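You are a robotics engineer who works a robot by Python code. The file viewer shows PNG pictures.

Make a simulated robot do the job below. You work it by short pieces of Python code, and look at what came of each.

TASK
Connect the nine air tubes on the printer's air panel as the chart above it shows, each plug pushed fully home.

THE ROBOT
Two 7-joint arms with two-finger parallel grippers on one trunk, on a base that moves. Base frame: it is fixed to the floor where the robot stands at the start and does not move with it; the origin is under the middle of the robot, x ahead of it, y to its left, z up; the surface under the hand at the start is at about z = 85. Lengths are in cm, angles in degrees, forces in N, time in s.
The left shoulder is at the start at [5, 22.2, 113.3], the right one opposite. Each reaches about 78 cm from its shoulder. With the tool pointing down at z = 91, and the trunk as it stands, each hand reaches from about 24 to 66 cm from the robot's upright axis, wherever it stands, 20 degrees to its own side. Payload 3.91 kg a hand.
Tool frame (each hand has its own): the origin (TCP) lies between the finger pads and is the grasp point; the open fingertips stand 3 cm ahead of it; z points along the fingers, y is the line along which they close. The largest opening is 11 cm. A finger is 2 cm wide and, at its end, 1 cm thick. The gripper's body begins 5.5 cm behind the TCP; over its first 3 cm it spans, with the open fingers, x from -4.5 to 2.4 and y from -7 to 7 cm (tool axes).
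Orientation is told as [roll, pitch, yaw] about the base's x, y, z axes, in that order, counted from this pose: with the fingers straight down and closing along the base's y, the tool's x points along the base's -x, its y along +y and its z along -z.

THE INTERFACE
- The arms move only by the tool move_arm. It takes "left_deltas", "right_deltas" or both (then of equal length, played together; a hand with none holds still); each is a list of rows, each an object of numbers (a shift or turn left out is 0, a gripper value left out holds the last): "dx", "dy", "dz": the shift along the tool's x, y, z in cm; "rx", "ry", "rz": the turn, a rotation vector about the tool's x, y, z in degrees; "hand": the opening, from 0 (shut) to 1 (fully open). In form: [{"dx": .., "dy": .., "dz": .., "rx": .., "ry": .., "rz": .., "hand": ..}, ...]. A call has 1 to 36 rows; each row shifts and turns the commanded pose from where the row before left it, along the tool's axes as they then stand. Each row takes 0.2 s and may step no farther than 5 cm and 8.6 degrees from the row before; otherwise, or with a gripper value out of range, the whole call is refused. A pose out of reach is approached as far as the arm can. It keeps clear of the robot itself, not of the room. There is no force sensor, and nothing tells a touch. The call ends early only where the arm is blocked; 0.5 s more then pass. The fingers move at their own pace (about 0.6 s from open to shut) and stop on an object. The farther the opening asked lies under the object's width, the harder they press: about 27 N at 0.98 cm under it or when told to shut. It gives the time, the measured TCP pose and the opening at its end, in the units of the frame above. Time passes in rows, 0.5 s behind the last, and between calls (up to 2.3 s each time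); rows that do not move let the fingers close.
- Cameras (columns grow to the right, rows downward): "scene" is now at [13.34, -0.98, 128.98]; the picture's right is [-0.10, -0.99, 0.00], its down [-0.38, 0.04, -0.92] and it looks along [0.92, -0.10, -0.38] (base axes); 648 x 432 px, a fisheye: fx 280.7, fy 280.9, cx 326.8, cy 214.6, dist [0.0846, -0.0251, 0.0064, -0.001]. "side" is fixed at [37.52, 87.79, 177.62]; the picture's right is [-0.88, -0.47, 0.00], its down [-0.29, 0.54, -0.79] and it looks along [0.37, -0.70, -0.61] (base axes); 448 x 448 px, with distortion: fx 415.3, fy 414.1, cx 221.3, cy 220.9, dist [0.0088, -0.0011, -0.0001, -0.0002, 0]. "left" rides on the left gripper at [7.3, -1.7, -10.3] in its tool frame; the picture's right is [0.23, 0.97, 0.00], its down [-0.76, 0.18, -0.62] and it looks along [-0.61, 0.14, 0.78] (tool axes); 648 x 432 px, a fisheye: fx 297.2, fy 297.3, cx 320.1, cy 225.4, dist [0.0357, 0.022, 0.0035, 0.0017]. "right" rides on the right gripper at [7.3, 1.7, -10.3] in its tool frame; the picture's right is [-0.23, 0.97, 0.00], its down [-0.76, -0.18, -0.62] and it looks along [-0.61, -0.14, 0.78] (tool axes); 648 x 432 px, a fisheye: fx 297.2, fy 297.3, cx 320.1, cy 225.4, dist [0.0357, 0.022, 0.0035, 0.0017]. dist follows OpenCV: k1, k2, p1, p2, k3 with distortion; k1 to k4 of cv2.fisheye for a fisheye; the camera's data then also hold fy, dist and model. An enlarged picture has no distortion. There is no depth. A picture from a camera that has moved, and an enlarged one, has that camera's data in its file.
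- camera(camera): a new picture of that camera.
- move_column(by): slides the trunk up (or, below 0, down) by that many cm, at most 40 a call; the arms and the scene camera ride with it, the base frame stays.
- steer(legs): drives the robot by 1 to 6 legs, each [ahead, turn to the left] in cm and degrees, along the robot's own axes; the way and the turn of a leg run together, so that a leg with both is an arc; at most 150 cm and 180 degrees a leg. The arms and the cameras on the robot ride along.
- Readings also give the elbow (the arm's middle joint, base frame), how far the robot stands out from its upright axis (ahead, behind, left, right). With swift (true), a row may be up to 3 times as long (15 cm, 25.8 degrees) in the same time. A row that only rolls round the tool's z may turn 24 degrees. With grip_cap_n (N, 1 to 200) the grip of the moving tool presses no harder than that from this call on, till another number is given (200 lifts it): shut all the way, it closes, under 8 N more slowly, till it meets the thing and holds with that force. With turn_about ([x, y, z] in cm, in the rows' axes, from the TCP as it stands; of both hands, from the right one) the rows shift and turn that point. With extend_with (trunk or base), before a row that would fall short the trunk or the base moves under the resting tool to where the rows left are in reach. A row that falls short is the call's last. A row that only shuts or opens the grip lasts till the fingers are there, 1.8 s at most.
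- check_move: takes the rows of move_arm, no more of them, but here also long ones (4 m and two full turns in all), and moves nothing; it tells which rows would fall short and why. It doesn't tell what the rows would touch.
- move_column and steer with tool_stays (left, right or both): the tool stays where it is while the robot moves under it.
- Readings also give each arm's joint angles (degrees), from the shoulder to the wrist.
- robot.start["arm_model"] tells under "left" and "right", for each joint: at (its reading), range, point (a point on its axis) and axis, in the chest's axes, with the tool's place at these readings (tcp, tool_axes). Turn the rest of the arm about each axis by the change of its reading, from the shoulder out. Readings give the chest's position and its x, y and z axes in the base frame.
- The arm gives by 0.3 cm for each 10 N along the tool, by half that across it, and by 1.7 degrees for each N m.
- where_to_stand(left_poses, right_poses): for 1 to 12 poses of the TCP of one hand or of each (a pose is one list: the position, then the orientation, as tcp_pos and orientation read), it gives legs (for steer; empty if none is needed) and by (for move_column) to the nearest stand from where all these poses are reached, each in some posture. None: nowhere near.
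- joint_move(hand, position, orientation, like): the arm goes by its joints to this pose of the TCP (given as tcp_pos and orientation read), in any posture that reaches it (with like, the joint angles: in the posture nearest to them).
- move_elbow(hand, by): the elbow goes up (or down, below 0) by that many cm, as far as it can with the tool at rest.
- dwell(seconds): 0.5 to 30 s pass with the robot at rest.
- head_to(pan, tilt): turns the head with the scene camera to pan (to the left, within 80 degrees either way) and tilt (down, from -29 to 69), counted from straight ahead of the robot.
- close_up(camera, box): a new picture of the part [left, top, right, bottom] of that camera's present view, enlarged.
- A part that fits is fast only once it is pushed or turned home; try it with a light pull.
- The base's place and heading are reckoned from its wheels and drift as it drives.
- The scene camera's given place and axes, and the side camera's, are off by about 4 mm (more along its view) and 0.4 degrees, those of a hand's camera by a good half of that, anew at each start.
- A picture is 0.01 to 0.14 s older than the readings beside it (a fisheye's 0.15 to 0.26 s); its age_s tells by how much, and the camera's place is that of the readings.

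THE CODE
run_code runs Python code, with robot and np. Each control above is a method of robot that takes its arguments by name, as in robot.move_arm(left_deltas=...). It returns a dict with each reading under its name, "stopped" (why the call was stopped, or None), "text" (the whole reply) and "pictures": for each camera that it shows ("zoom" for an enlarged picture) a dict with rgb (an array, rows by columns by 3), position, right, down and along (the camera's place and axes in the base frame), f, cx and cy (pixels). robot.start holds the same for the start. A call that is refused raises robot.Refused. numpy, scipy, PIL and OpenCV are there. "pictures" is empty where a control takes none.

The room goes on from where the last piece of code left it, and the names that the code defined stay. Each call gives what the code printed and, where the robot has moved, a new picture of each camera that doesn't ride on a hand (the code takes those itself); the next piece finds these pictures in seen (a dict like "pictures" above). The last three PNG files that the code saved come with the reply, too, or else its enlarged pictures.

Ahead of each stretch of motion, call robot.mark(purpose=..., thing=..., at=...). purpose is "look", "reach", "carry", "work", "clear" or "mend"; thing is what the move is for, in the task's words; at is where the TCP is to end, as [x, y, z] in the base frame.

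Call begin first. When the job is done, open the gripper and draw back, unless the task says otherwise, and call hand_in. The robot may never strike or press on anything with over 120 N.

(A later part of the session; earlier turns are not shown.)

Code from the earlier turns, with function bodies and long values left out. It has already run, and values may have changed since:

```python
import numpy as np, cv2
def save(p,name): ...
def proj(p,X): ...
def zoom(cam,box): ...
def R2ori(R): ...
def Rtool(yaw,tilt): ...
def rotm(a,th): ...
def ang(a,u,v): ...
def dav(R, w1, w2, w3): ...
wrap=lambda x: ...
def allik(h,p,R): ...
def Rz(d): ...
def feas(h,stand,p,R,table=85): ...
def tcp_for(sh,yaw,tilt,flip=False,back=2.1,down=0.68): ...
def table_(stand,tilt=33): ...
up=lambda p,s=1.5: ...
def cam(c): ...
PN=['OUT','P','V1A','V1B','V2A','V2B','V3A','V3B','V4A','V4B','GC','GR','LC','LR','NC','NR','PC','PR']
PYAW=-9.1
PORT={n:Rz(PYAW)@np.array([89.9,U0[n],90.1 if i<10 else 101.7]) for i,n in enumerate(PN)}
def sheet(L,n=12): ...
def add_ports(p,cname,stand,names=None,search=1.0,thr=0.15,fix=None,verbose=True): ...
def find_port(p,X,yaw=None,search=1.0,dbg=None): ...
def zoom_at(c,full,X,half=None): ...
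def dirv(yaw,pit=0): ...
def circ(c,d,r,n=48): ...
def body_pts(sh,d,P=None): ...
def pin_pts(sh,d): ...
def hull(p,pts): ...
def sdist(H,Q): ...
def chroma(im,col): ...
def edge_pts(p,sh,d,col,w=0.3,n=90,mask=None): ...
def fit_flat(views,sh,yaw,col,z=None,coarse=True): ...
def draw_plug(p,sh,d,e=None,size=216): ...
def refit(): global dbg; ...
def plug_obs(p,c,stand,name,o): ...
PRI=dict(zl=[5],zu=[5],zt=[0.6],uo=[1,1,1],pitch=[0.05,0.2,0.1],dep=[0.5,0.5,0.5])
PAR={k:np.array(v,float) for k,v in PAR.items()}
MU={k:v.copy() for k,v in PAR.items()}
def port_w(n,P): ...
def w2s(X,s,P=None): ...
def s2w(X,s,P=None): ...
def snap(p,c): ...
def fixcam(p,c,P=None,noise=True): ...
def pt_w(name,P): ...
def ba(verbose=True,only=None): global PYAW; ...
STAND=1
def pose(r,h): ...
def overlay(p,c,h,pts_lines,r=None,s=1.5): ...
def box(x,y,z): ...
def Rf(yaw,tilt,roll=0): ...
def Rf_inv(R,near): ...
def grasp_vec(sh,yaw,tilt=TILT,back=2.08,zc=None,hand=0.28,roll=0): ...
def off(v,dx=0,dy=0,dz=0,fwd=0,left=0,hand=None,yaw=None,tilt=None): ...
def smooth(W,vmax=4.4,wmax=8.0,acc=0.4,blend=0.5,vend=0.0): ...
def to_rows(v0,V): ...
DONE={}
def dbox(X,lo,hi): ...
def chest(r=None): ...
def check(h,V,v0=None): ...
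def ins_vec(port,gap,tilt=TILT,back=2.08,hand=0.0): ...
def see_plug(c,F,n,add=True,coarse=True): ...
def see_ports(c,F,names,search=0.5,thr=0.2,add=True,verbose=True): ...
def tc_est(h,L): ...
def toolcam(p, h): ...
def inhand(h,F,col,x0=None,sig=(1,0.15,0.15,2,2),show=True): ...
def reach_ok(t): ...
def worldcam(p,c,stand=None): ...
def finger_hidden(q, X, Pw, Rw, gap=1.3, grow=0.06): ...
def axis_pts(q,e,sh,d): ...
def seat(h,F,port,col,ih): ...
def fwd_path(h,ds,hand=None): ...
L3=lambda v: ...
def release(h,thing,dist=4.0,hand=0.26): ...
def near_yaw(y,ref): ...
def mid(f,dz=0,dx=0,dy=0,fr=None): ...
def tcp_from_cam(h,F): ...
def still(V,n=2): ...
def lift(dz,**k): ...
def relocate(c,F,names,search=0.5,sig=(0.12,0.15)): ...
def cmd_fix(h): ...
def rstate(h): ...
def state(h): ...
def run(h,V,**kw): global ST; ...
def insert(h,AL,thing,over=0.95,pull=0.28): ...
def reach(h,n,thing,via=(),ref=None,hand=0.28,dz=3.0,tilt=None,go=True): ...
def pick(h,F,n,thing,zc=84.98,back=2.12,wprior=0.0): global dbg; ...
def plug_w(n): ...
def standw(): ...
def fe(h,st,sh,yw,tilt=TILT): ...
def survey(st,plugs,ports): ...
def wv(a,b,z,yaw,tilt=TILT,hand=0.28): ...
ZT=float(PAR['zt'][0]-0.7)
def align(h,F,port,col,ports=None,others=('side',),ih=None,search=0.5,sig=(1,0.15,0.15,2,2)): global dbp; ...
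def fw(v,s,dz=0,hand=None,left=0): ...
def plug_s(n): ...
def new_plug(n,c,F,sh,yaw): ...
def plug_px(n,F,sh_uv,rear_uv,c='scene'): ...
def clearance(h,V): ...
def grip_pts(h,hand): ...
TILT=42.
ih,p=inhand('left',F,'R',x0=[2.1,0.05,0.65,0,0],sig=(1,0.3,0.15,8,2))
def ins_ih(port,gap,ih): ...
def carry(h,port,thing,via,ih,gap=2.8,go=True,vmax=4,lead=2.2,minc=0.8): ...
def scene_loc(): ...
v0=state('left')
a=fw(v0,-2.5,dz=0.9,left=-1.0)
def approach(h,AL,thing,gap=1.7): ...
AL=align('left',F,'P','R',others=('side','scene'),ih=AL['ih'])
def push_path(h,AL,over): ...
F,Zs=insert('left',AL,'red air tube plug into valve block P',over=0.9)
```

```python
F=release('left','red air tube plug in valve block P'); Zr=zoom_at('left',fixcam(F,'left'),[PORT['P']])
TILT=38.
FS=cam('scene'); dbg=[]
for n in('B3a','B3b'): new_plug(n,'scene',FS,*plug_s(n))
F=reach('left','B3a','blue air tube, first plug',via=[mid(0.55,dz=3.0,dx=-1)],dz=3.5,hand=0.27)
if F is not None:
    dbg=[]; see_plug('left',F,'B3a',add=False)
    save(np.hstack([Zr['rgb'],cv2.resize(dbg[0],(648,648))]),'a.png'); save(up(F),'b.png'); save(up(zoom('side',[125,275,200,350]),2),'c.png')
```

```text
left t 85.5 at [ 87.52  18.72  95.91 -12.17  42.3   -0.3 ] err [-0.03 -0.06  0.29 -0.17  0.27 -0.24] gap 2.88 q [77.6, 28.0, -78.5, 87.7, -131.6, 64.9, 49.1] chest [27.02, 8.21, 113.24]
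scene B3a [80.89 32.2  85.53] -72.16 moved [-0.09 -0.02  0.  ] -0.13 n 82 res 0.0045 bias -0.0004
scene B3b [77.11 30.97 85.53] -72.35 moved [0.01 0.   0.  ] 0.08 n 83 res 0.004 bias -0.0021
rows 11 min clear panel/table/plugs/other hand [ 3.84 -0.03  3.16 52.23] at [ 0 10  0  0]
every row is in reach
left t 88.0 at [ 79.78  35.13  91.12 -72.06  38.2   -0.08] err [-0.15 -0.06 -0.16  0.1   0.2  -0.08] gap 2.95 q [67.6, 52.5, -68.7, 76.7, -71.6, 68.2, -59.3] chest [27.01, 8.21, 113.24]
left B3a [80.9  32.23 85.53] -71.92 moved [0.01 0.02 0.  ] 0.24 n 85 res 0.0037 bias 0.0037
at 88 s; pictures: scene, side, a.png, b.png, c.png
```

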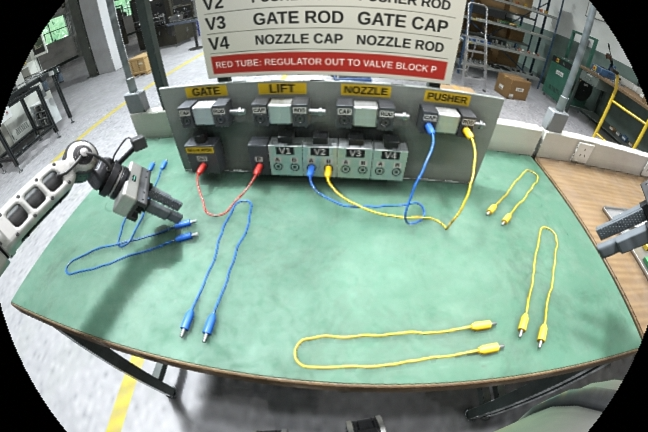

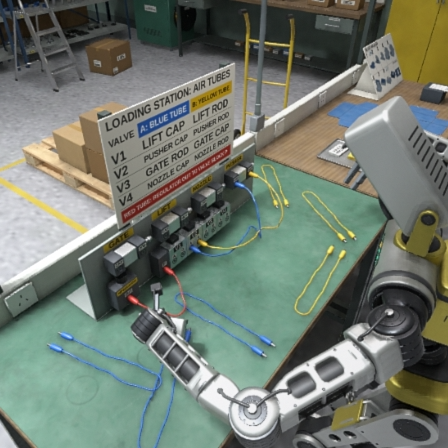

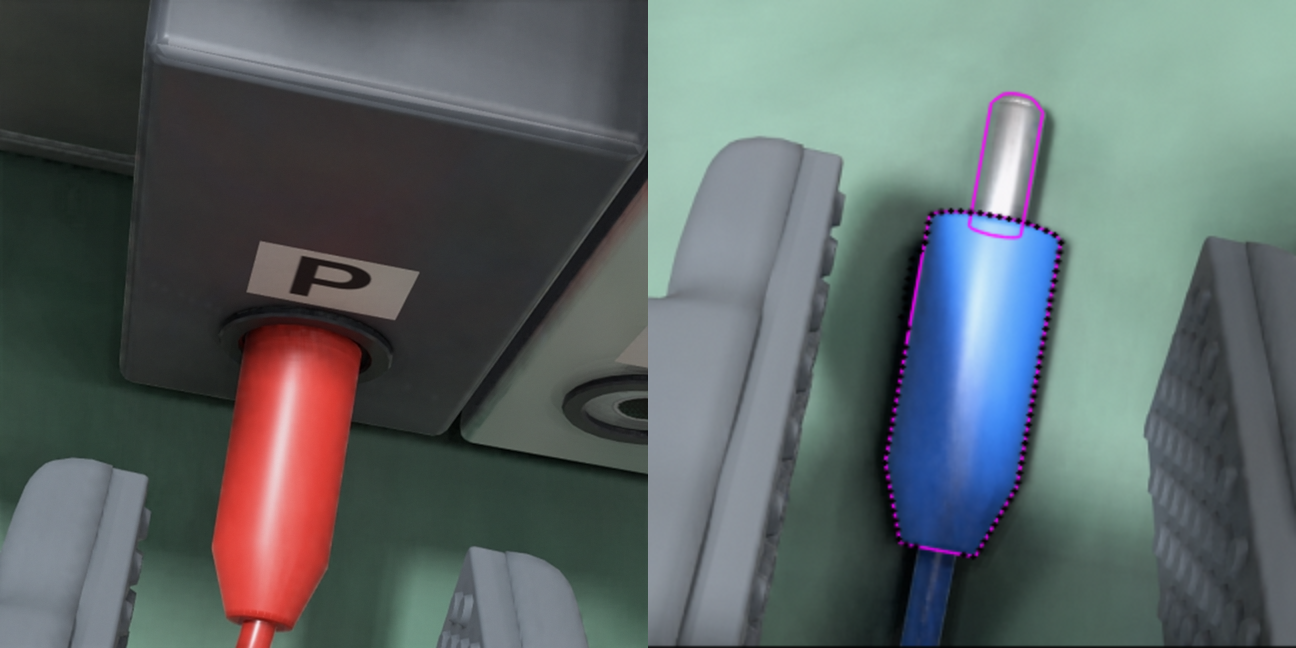

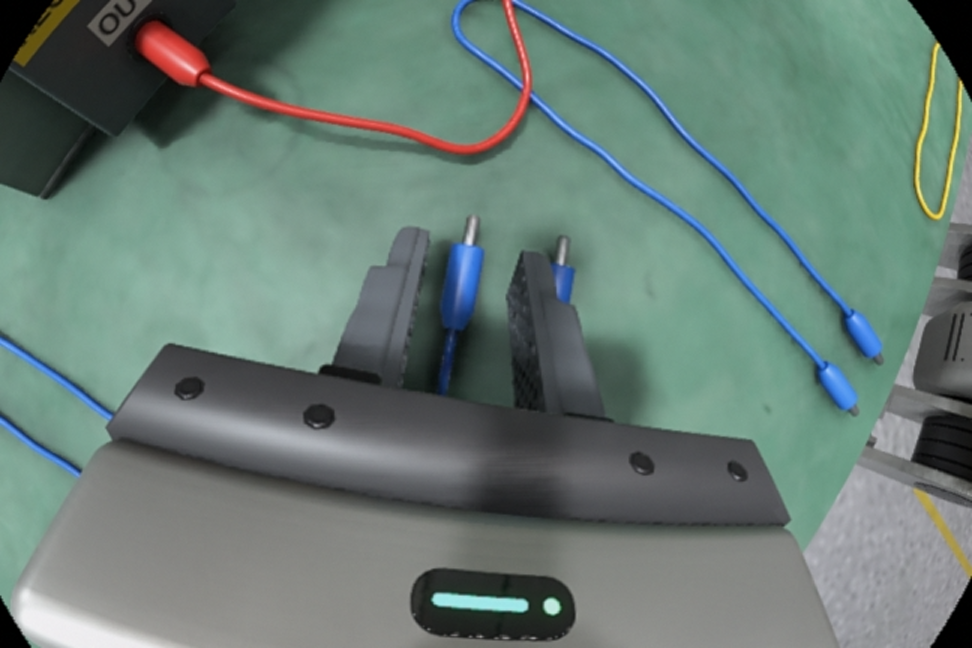

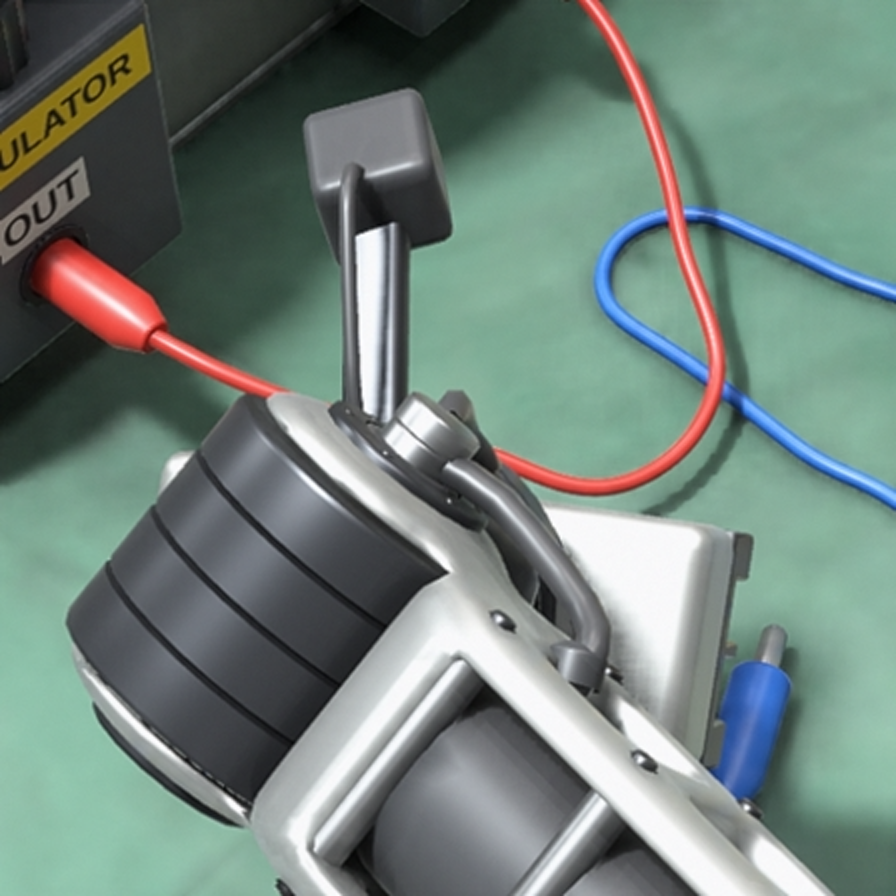

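```python
def pick_carry(h,F,n,thing,port,label,via,others=('side','scene'),ports=None,**kw):
    global AL,ih,dbg
    F,ok=pick(h,F,n,thing,zc=ZT+0.02,back=2.12)
    if not ok: print('GRASP?'); save(up(F),'b.png'); return F
    dbg=[]; ih,p=inhand(h,F,n[0],x0=[2.15,0.05,0.62,0,0],sig=(1,0.3,0.15,4,2))
    if not(1.8<ih[0]<2.6 and 0.4<ih[2]<0.95 and abs(ih[3])<6 and abs(ih[4])<6): print('odd grasp'); save(dbg[0],'a.png'); return F
    F2=carry(h,port,label,via,ih,**kw)
    if F2 is None: return F
    if 'scene' in others: scene_loc()
    AL=align(h,F2,port,n[0],others=others,ih=ih,ports=ports); save(AL['img'],'a.png'); save(up(F2),'b.png'); return F2
F=pick_carry('left',F,'B3a','blue air tube, first plug','V1A','blue air tube to V1 A',[lift(7.5),mid(0.7,dz=4,dx=-2.5,fr=0.7)])
```

```text
left B3a [80.9  32.23 85.53] -71.92 moved [0.01 0.02 0.  ] 0.24 n 86 res 0.0038 bias 0.0038
left t 89.6 at [ 79.91  35.33  87.86 -72.04  38.     0.08] err [ 0.02  0.07  0.03 -0.12  0.    0.08] gap 1.23 q [64.4, 51.5, -69.1, 74.8, -72.0, 65.6, -62.2] chest [26.99, 8.2, 113.24]
in hand: ahead,left,up,yaw,pitch [ 2.15  0.08  0.5   0.03 -0.8 ] n 107 res 0.2
rows 14 min clear panel/table/plugs/other hand [-0.43  1.49  1.49 45.52] at [13  0 13 10]
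every row is in reach
clear [ 3.37  1.49  1.98 45.52] [12  0 12 10]
left t 92.7 at [86.89 14.06 92.19 -9.68 37.9   0.16] err [ 0.02  0.01 -0.12 -0.18 -0.1   0.16] gap 1.23 q [76.5, 18.8, -81.8, 81.1, -133.2, 67.6, 54.4] chest [27.1, 8.2, 113.28]
scene on 8 ports, shift [ 0.02 -0.    0.01 -0.01  0.01  0.01]
left V1A 0.49 [ 0.01  0.09 -0.23] | left V1B 0.48 [ 0.    0.03 -0.21] | 
camera shift [ 0.1  -0.07  0.02  0.03  0.04  0.02]
in hand: ahead,left,up,yaw,pitch [ 2.15  0.07  0.45 -0.06 -0.39] n 113 res 0.25
hand camera: shoulder [-2.69 -0.12 -0.2 ] tip [-1.29 -0.13 -0.21] yaw,pitch [-0.36 -0.58]
all cameras: shoulder [-2.7  -0.12 -0.19] tip [-1.3  -0.13 -0.22] yaw,pitch [-0.54 -1.19] n [99, 8, 12]
at 93 s; pictures: scene, side, a.png, b.png
```

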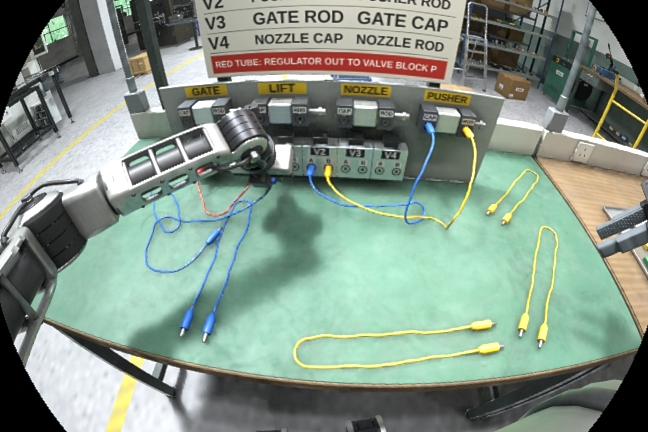

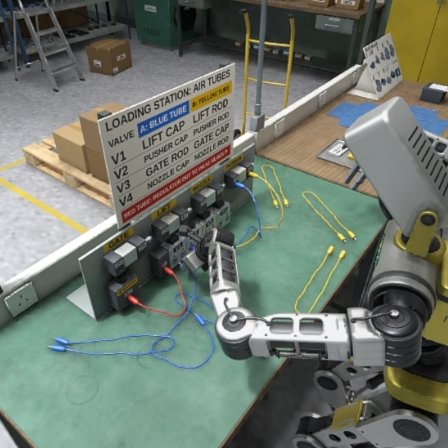

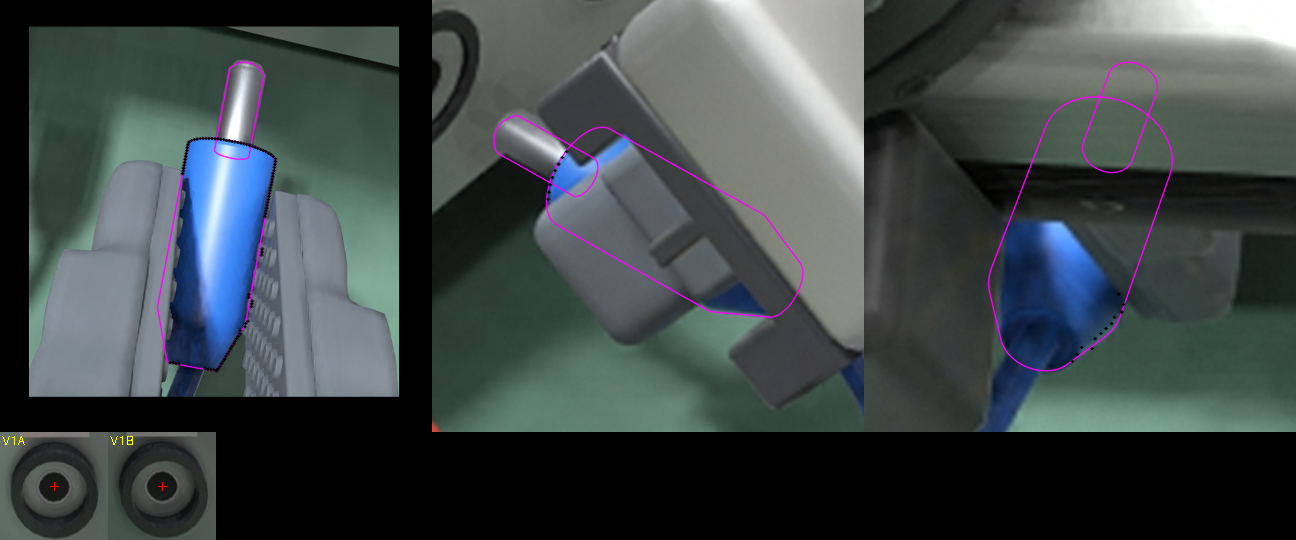

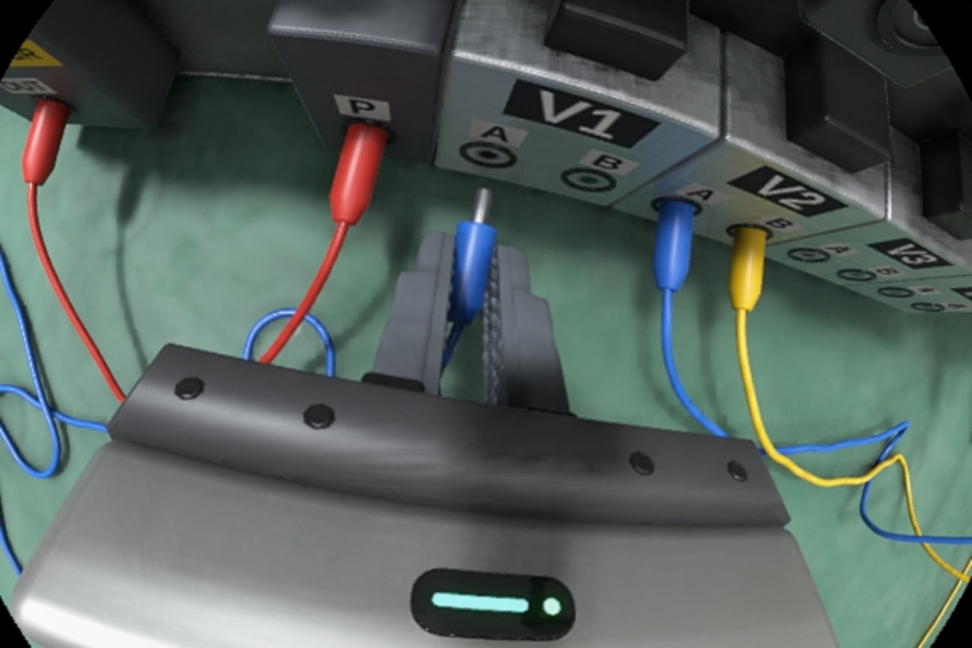

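```python
AL['x'][2]+=0.03
F,Zs=insert('left',AL,'blue air tube plug into V1 A',over=0.9); DONE['V1A']='B'
save(Zs,'a.png'); save(up(zoom('scene',[130,170,270,310]),1.5),'b.png'); save(up(zoom('side',[40,255,230,445]),2.2),'c.png')
```

```text
left t 95.3 at [89.57 13.82 92.3  -9.34 38.2   0.08] err [ 0.28  0.01 -0.21  0.17  0.22  0.06] gap 1.23 q [77.2, 15.2, -81.2, 72.8, -132.1, 65.1, 50.8] chest [27.23, 8.2, 113.19]
hand is -0.0 cm from home pose (command -0.28 )
at 95 s; pictures: scene, side, a.png, b.png, c.png
```

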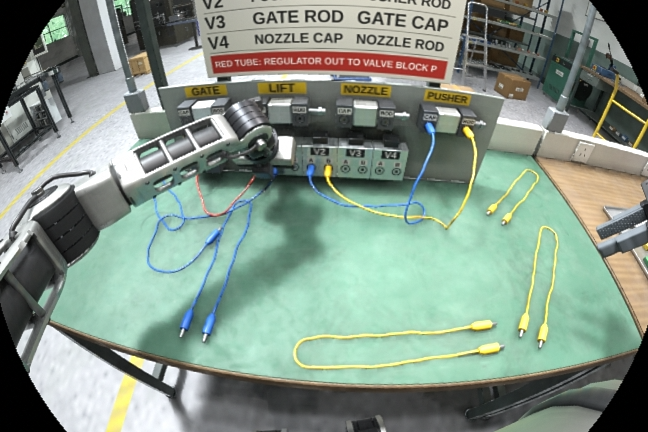

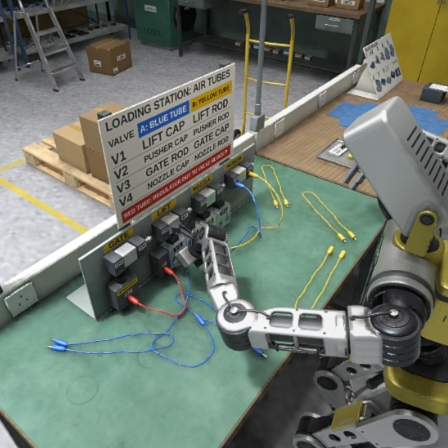

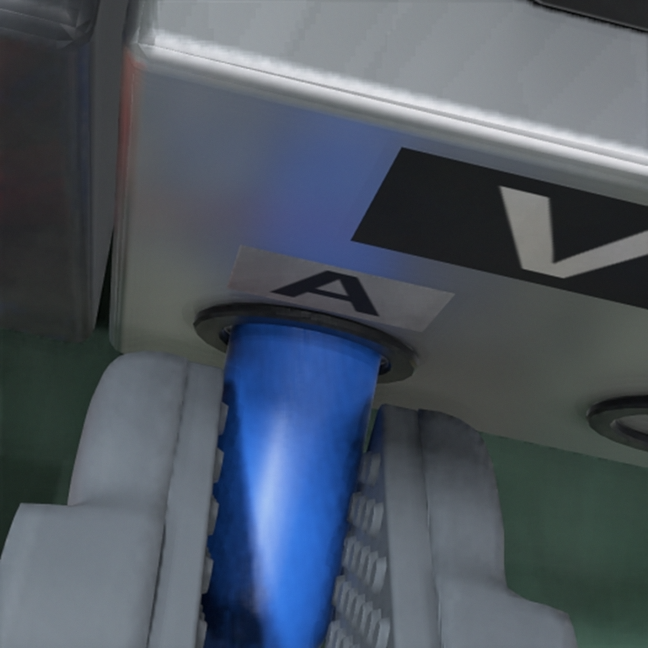

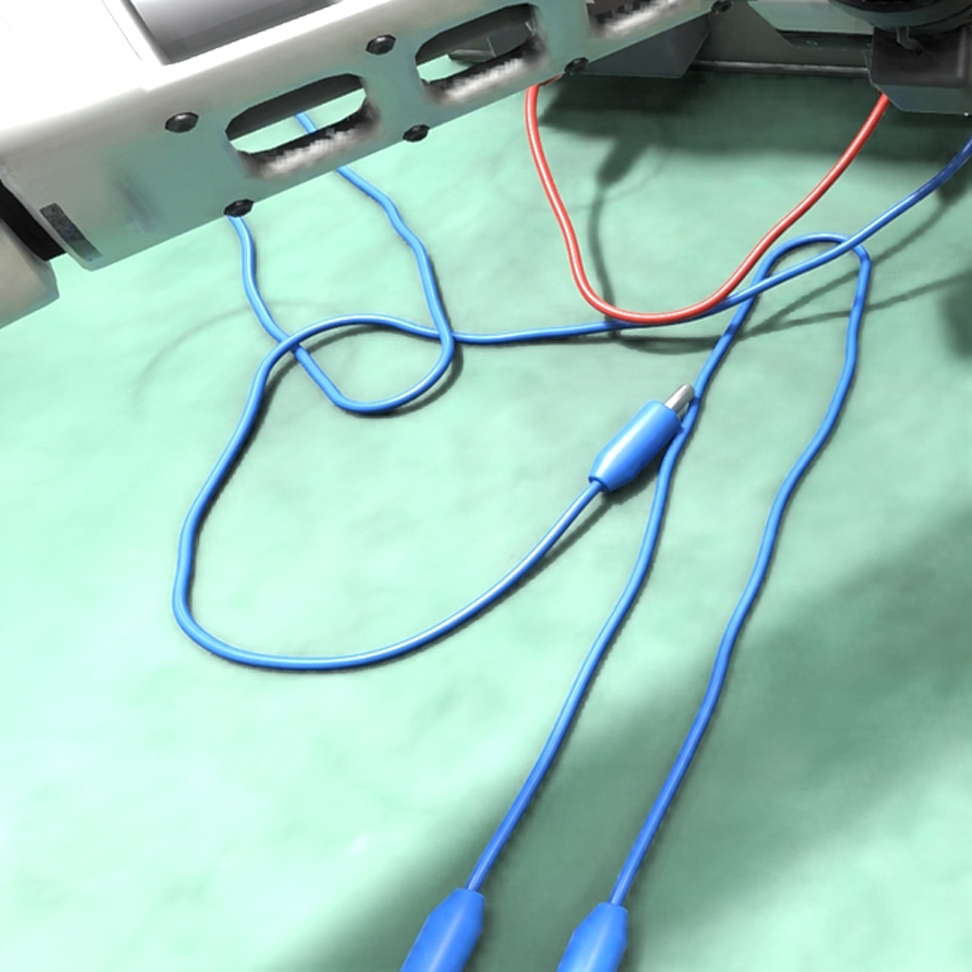

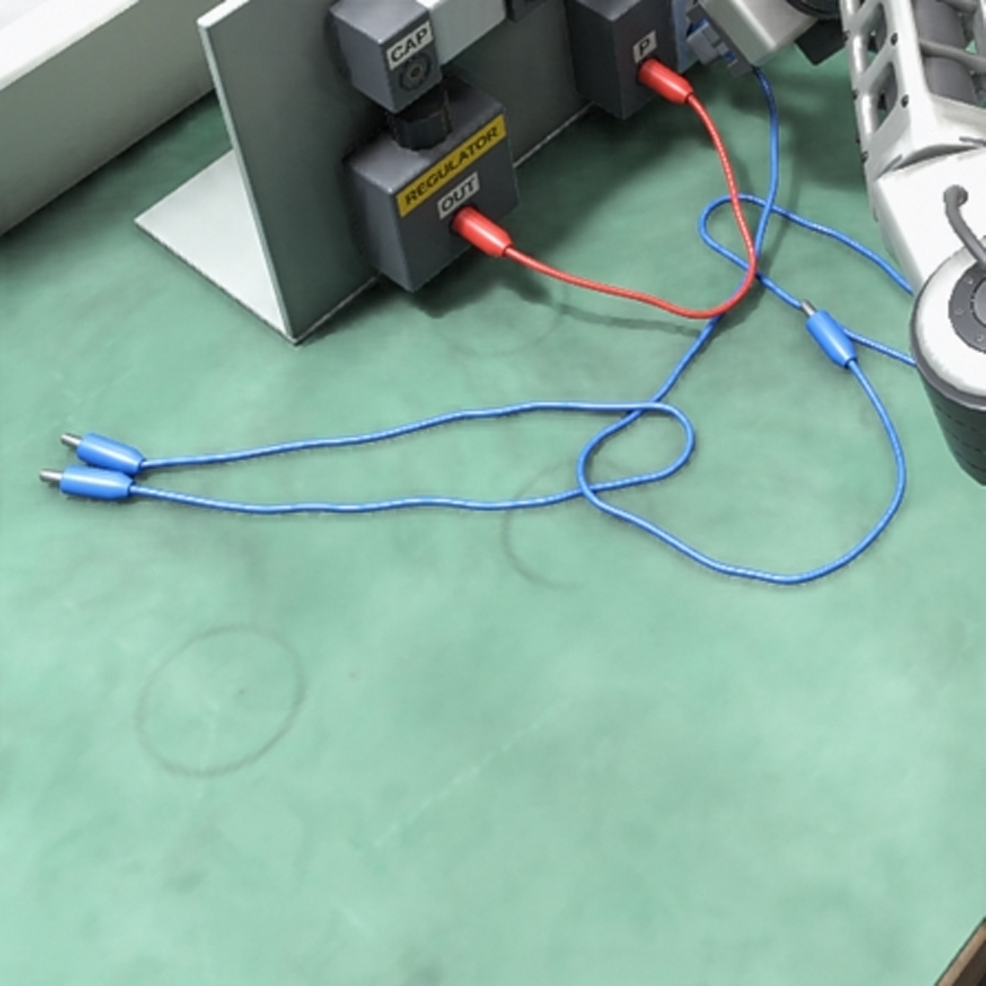

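```python
FS=cam('scene'); dbg=[]; o=plug_px('B3c',FS,(219,231.5),(209.5,241))
Zq=zoom('scene',[188,208,242,262]); Zs=zoom('side',[178,295,222,339])
def topview(p,c,a,b,s=40,z=None):
    q=worldcam(p,c); z=ZT+0.22 if z is None else z
    A_,B_=np.meshgrid(np.arange(a[1],a[0],-1/s),np.arange(b[1],b[0],-1/s),indexing='ij')
    uv=proj(q,np.c_[A_.ravel(),B_.ravel(),np.full(A_.size,z)]).astype(np.float32).reshape(A_.shape+(2,))
    im=np.ascontiguousarray(cv2.remap(p['rgb'],uv[...,0],uv[...,1],cv2.INTER_CUBIC)); st=1 if s>=30 else 5
    T=lambda X:np.c_[(b[1]-np.asarray(X)[:,1])*s,(a[1]-np.asarray(X)[:,0])*s]
    for x in range(int(np.ceil(a[0]/st))*st,int(a[1])+1,st): cv2.putText(im,'-%d'%x,(0,int((a[1]-x)*s)+4),0,0.4,(0,0,0),1)
    for y in range(int(np.ceil(b[0]/st))*st,int(b[1])+1,st): cv2.putText(im,'|%d'%y,(int((b[1]-y)*s)-2,12),0,0.4,(0,0,0),1)
    return im,T
def draw_w(im,T,X,col=(255,0,255),closed=True): cv2.polylines(im,[np.round(T(X)*8).astype(np.int32)],closed,col,1,cv2.LINE_AA,3)
def plug_outline(sh,yaw):
    P=np.array([(1.4,.27),(0,.27),(0,.7),(-2.6,.7),(-3.4,.4)]); P=np.vstack([P,P[::-1]*[1,-1]]); return sh[:2]+P@Rz(yaw)[:2,:2].T
def finger_outline(sh,yaw,gap,s,back=2.12):
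    P=np.array([(-back+.8,s*gap/2),(-back-.5,s*gap/2),(-back-.5,s*(gap/2+1)),(-back+.8,s*(gap/2+1))]); return sh[:2]+P@Rz(yaw)[:2,:2].T
sh,yw=plug_w('B3c'); print(sh,yw); ims=[]
for p,c in((Zq,'scene'),(Zs,'side')):
    im,T=topview(p,c,(-25,-12),(4,17),s=50); draw_w(im,T,plug_outline(sh,yw)); [draw_w(im,T,finger_outline(sh,yw,2.0,s),(255,0,0)) for s in(1,-1)]; ims.append(im)
save(np.hstack(ims),'a.png'); save(np.hstack([Zq['rgb'],cv2.resize(dbg[0],(648,648))]),'b.png')
```

```text
scene B3c [77.32 24.99 85.53] -26.25 moved [-0.46 -0.14  0.  ] 6.57 n 45 res 0.0112 bias -0.0071
[-17.23   9.15  85.7 ] -16.77771075520521
at 95 s; pictures: a.png, b.png
```

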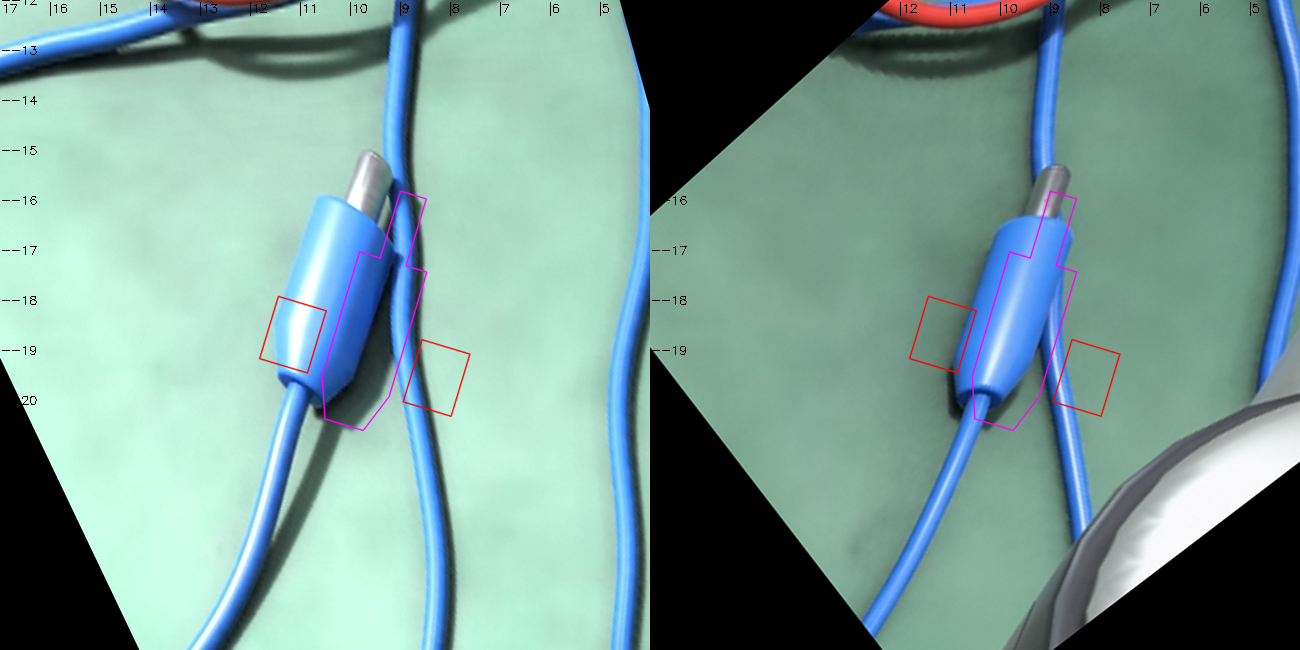

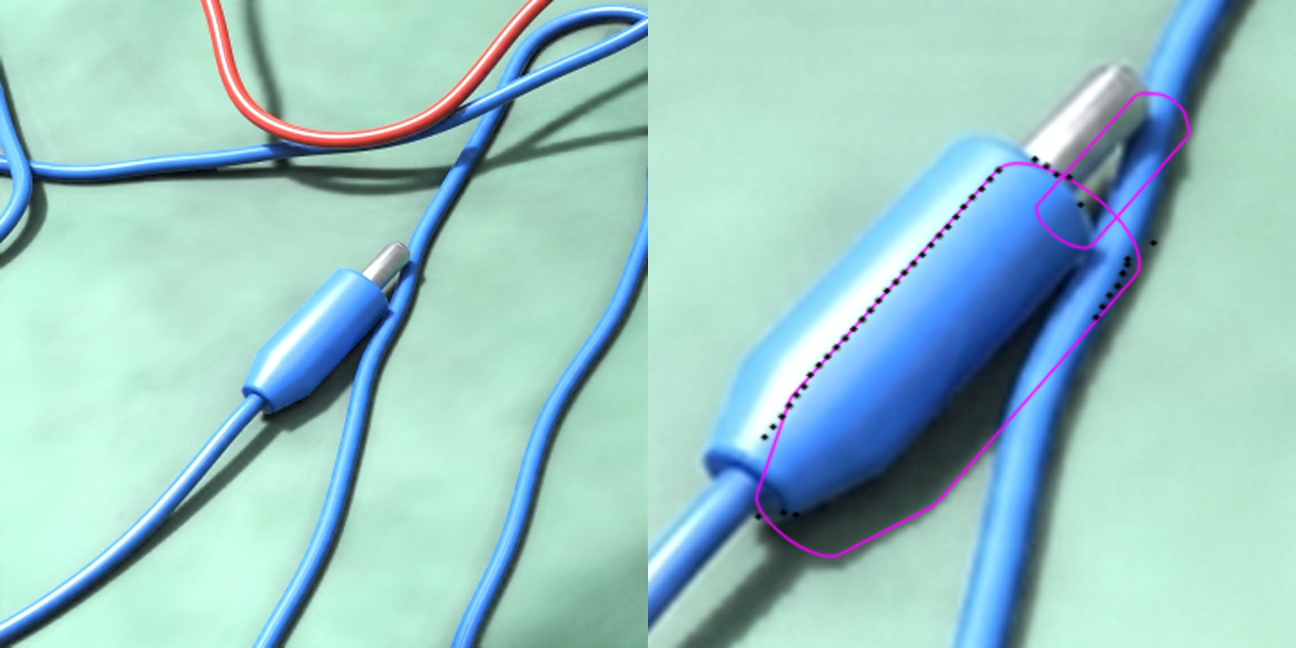

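```python
PAR['p_B3c']=np.array([-16.75,9.75,-16.0]); MU['p_B3c']=PAR['p_B3c'].copy()
F=release('left','blue air tube plug in V1 A'); Zr=zoom_at('left',fixcam(F,'left'),[PORT['V1A']])
sh,yw=plug_s('B3c'); g=grasp_vec(sh,yw,back=4.3,hand=0.15,zc=ZT+0.05); pre=off(g,dz=2.8); v0=state('left')
V=smooth([v0,mid(0.6,dz=2.5)(v0,pre),pre]); t=check('left',np.vstack([V,[g]]))
if reach_ok(t):
    robot.mark(purpose='reach',thing='blue air tube, second plug',at=L3(g)); F=run('left',still(V,2))
    dbg=[]; o=see_plug('left',F,'B3c',add=False,coarse=False)
    save(np.hstack([Zr['rgb'],cv2.resize(dbg[0],(648,648))]),'a.png'); save(up(F),'b.png')
```

```text
left t 96.7 at [87.1  14.14 95.91 -9.34 38.2   0.08] err [-0.02 -0.03 -0.    0.17  0.22  0.06] gap 2.88 q [79.6, 18.9, -79.7, 82.0, -130.8, 71.2, 53.6] chest [27.15, 8.32, 113.24]
rows 8 min clear panel/table/plugs/other hand [ 4.41  0.05  3.49 47.3 ] at [0 7 0 0]
every row is in reach
left t 98.6 at [ 72.76  27.92  90.5  -25.26  37.8   -0.08] err [-0.29  0.11 -0.16  0.21 -0.2  -0.08] gap 1.69 q [68.3, 60.1, -80.8, 120.9, -127.4, 56.2, 40.2] chest [27.15, 8.32, 113.25]
left B3c [77.59 25.53 85.53] -28.06 moved [-0.3   0.02  0.  ] -2.59 n 69 res 0.0018 bias -0.001
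at 99 s; pictures: scene, side, a.png, b.png
```

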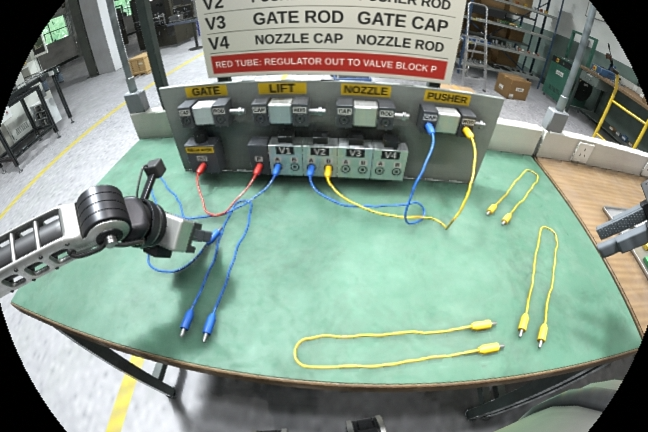

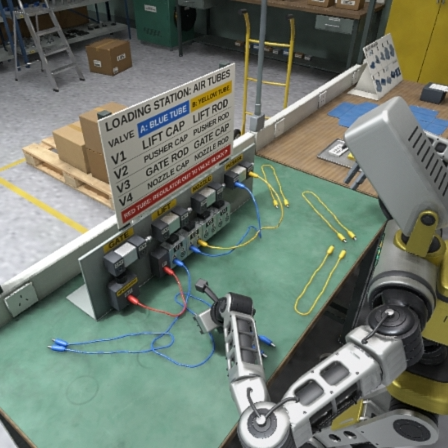

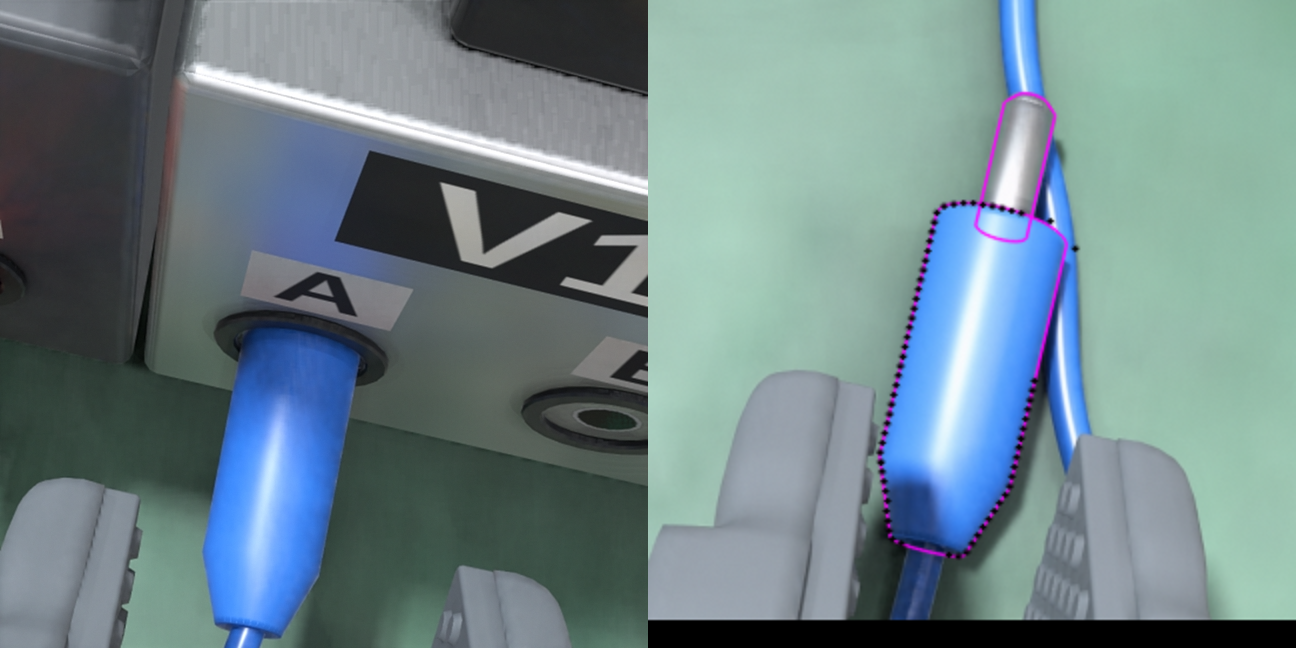

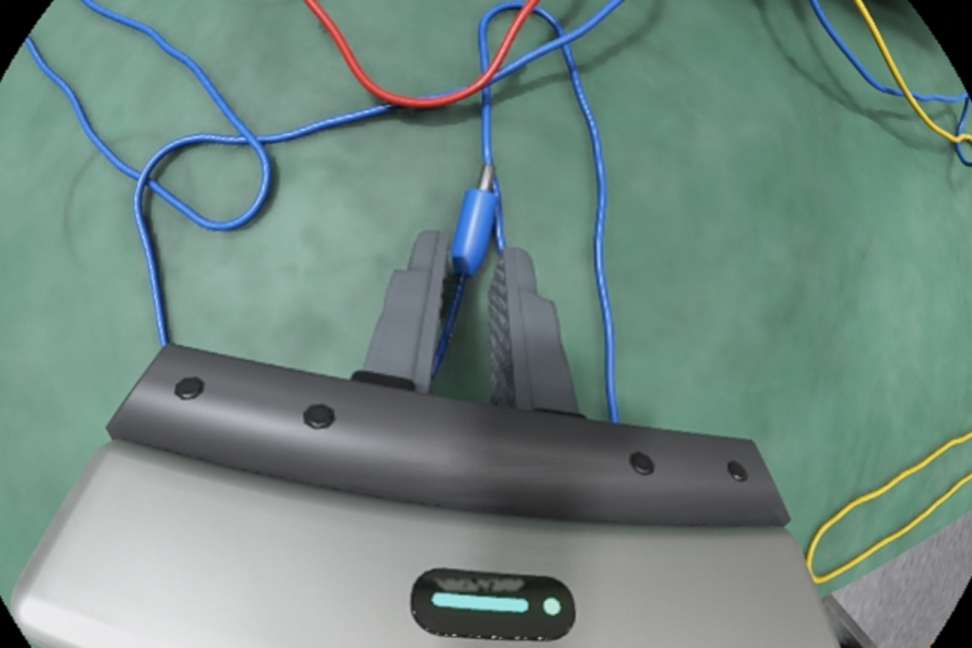

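```python
PAR['p_B3c']=np.r_[s2w(o['sh'],STAND)[:2],o['yaw']-PYAW]
sh,yw=plug_s('B3c'); v0=state('left'); g=grasp_vec(sh,yw,back=4.3,hand=0.15,zc=ZT+0.05); g2=off(grasp_vec(sh,yw,back=2.12,hand=0.27,zc=ZT),dz=1.7)
V=np.vstack([smooth([v0,off(g,dz=1.4),g],vmax=1.5,acc=0.5),[g],[off(g,hand=0.5)],[off(g,dz=1.0,hand=0.4)],[off(g2,fwd=-1.1)],[g2]])
robot.mark(purpose='reach',thing='blue air tube, second plug',at=L3(g2)); F=run('left',still(V,2))
dbg=[]; o=see_plug('left',F,'B3c',add=False)
save(cv2.resize(dbg[0],(648,648)),'a.png'); save(up(F),'b.png')
```

```text
left t 101.3 at [ 74.65  27.26  89.38 -27.94  38.1    0.08] err [-0.13  0.24 -0.13  0.12  0.1   0.08] gap 2.94 q [68.9, 57.2, -82.7, 115.9, -126.0, 52.8, 35.8] chest [27.09, 8.21, 113.2]
left B3c [77.56 25.53 85.53] -27.86 moved [-0.02 -0.    0.  ] 0.2 n 85 res 0.0036 bias -0.0019
at 101 s; pictures: scene, side, a.png, b.png
```

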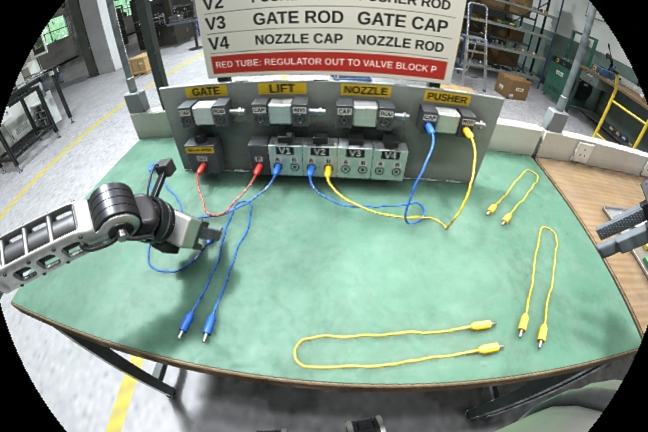

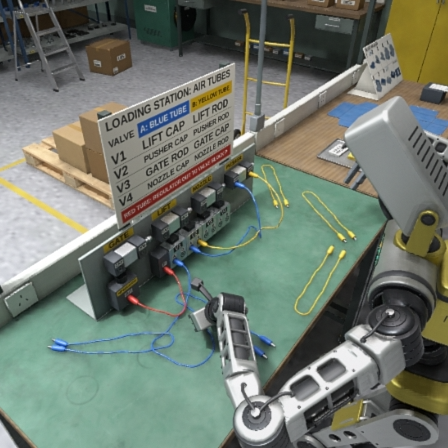

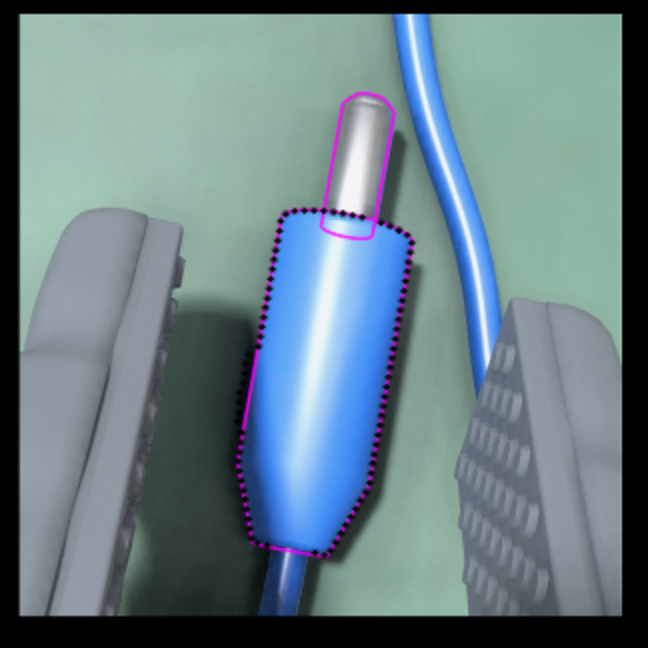

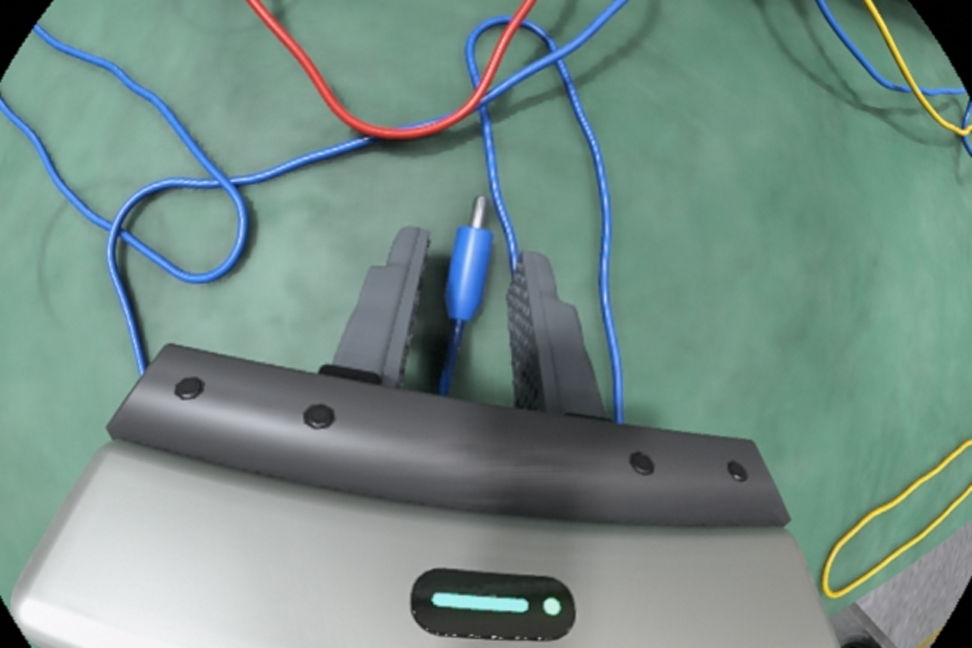

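```python
v0=state('left'); pc0,_=tcp_from_cam('left',F); g=off(grasp_vec(o['sh'],o['yaw'],back=2.15,hand=0.175,zc=ZT+0.0),left=0.2); g[:2]+=(v0[:3]-pc0)[:2]*0.7
V=np.array([off(g,dz=1.45),off(g,dz=1.15),off(g,dz=0.7),off(g,dz=0.25),g,g,off(g,hand=0)])
robot.mark(purpose='reach',thing='blue air tube, second plug',at=L3(g)); F=run('left',V)
dbg=[]; ih,p=inhand('left',F,'B',x0=[2.15,0.05,0.55,0,0],sig=(1,0.3,0.15,4,2)); save(dbg[0],'a.png'); save(up(F),'b.png')
```

```text
left t 103.0 at [ 74.87  27.19  88.09 -28.04  38.3    0.08] err [-0.08  0.06  0.28 -0.18  0.3   0.08] gap 1.24 q [67.0, 56.6, -83.1, 114.3, -128.0, 51.0, 35.9] chest [27.06, 8.21, 113.2]
in hand: ahead,left,up,yaw,pitch [ 2.18  0.12  0.54  0.45 -0.34] n 107 res 0.18
at 103 s; pictures: scene, side, a.png, b.png
```

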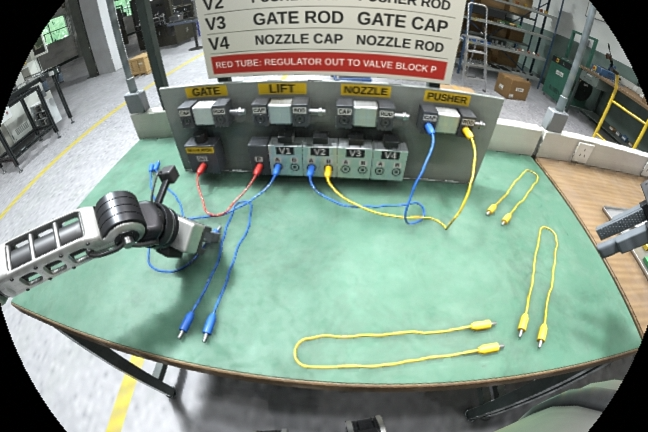

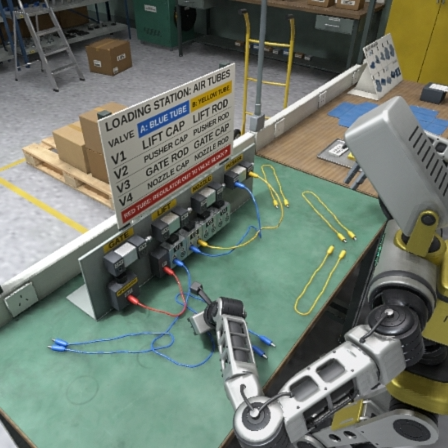

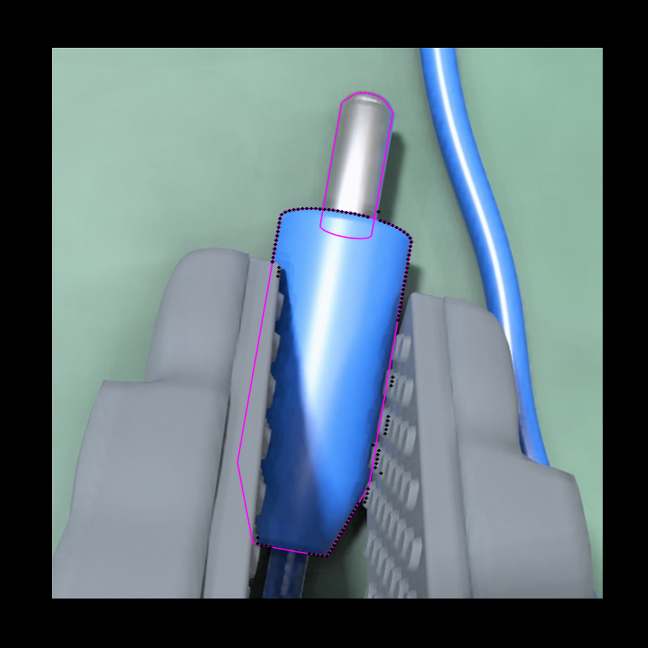

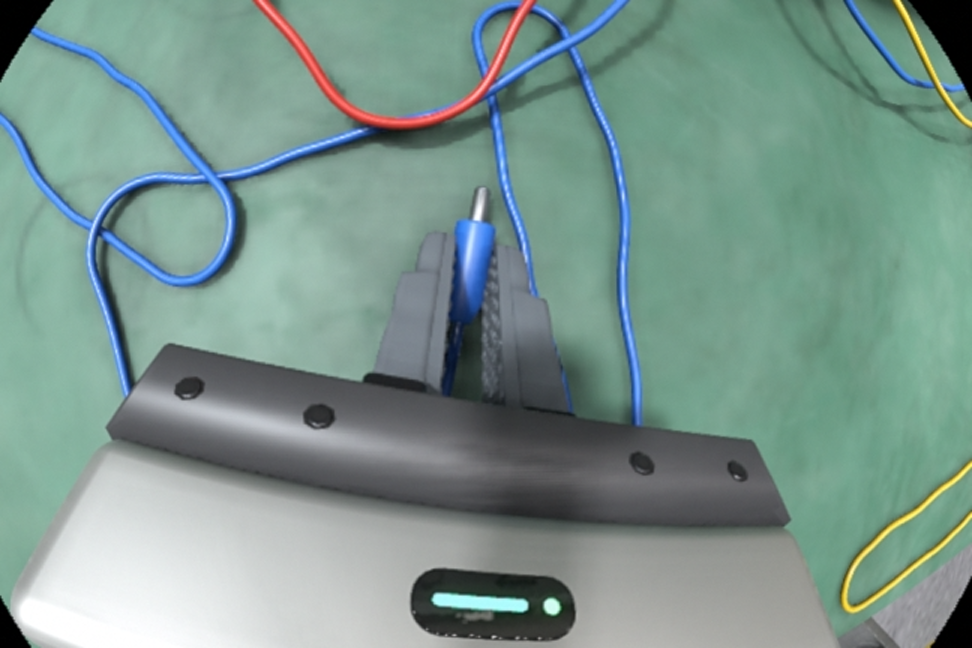

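```python
F=carry('left','LC','blue air tube to LIFT CAP',[lift(7,dx=0.5),mid(0.7,dz=4,dx=-3,fr=0.8)],ih)
if F is not None:
    scene_loc(); AL=align('left',F,'LC','B',others=('side','scene'),ih=ih,ports=['GR','LC','LR','NC','V1B']); save(AL['img'],'a.png'); save(up(F),'b.png')
    save(up(zoom('side',[40,255,230,445]),2.2),'c.png')
```

```text
rows 11 min clear panel/table/plugs/other hand [-0.4   1.43 10.56 48.51] at [10  0 10  7]
every row is in reach
clear [ 3.39  1.43 10.67 48.51] [9 0 9 7]
left t 105.5 at [ 87.1   16.55 104.09 -10.02  38.     0.24] err [-0.16 -0.05  0.02 -0.09  0.    0.24] gap 1.24 q [88.6, 22.1, -77.0, 82.9, -121.0, 76.4, 48.0] chest [27.09, 8.21, 113.22]
scene on 9 ports, shift [ 0.02 -0.02  0.03 -0.02  0.   -0.01]
left GR 0.66 [ 0.04  0.22 -0.02] | left LC 0.64 [0.03 0.16 0.  ] | left LR 0.65 [0.02 0.09 0.01] | left NC 0.72 [0.   0.02 0.03] | left V1B 0.61 [ 0.01  0.09 -0.05] | 
camera shift [ 0.17 -0.03  0.14 -0.   -0.08  0.01]
in hand: ahead,left,up,yaw,pitch [ 2.15  0.05  1.23 -0.48 12.68] n 96 res 1.09
hand camera: shoulder [-2.85 -0.23  0.71] tip [-1.48 -0.25  1.02] yaw,pitch [-1.15 12.58]
all cameras: shoulder [-2.82 -0.31  0.06] tip [-1.42 -0.38  0.07] yaw,pitch [-2.91  0.54] n [81, 10, 21]
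at 106 s; pictures: scene, side, a.png, b.png, c.png
```

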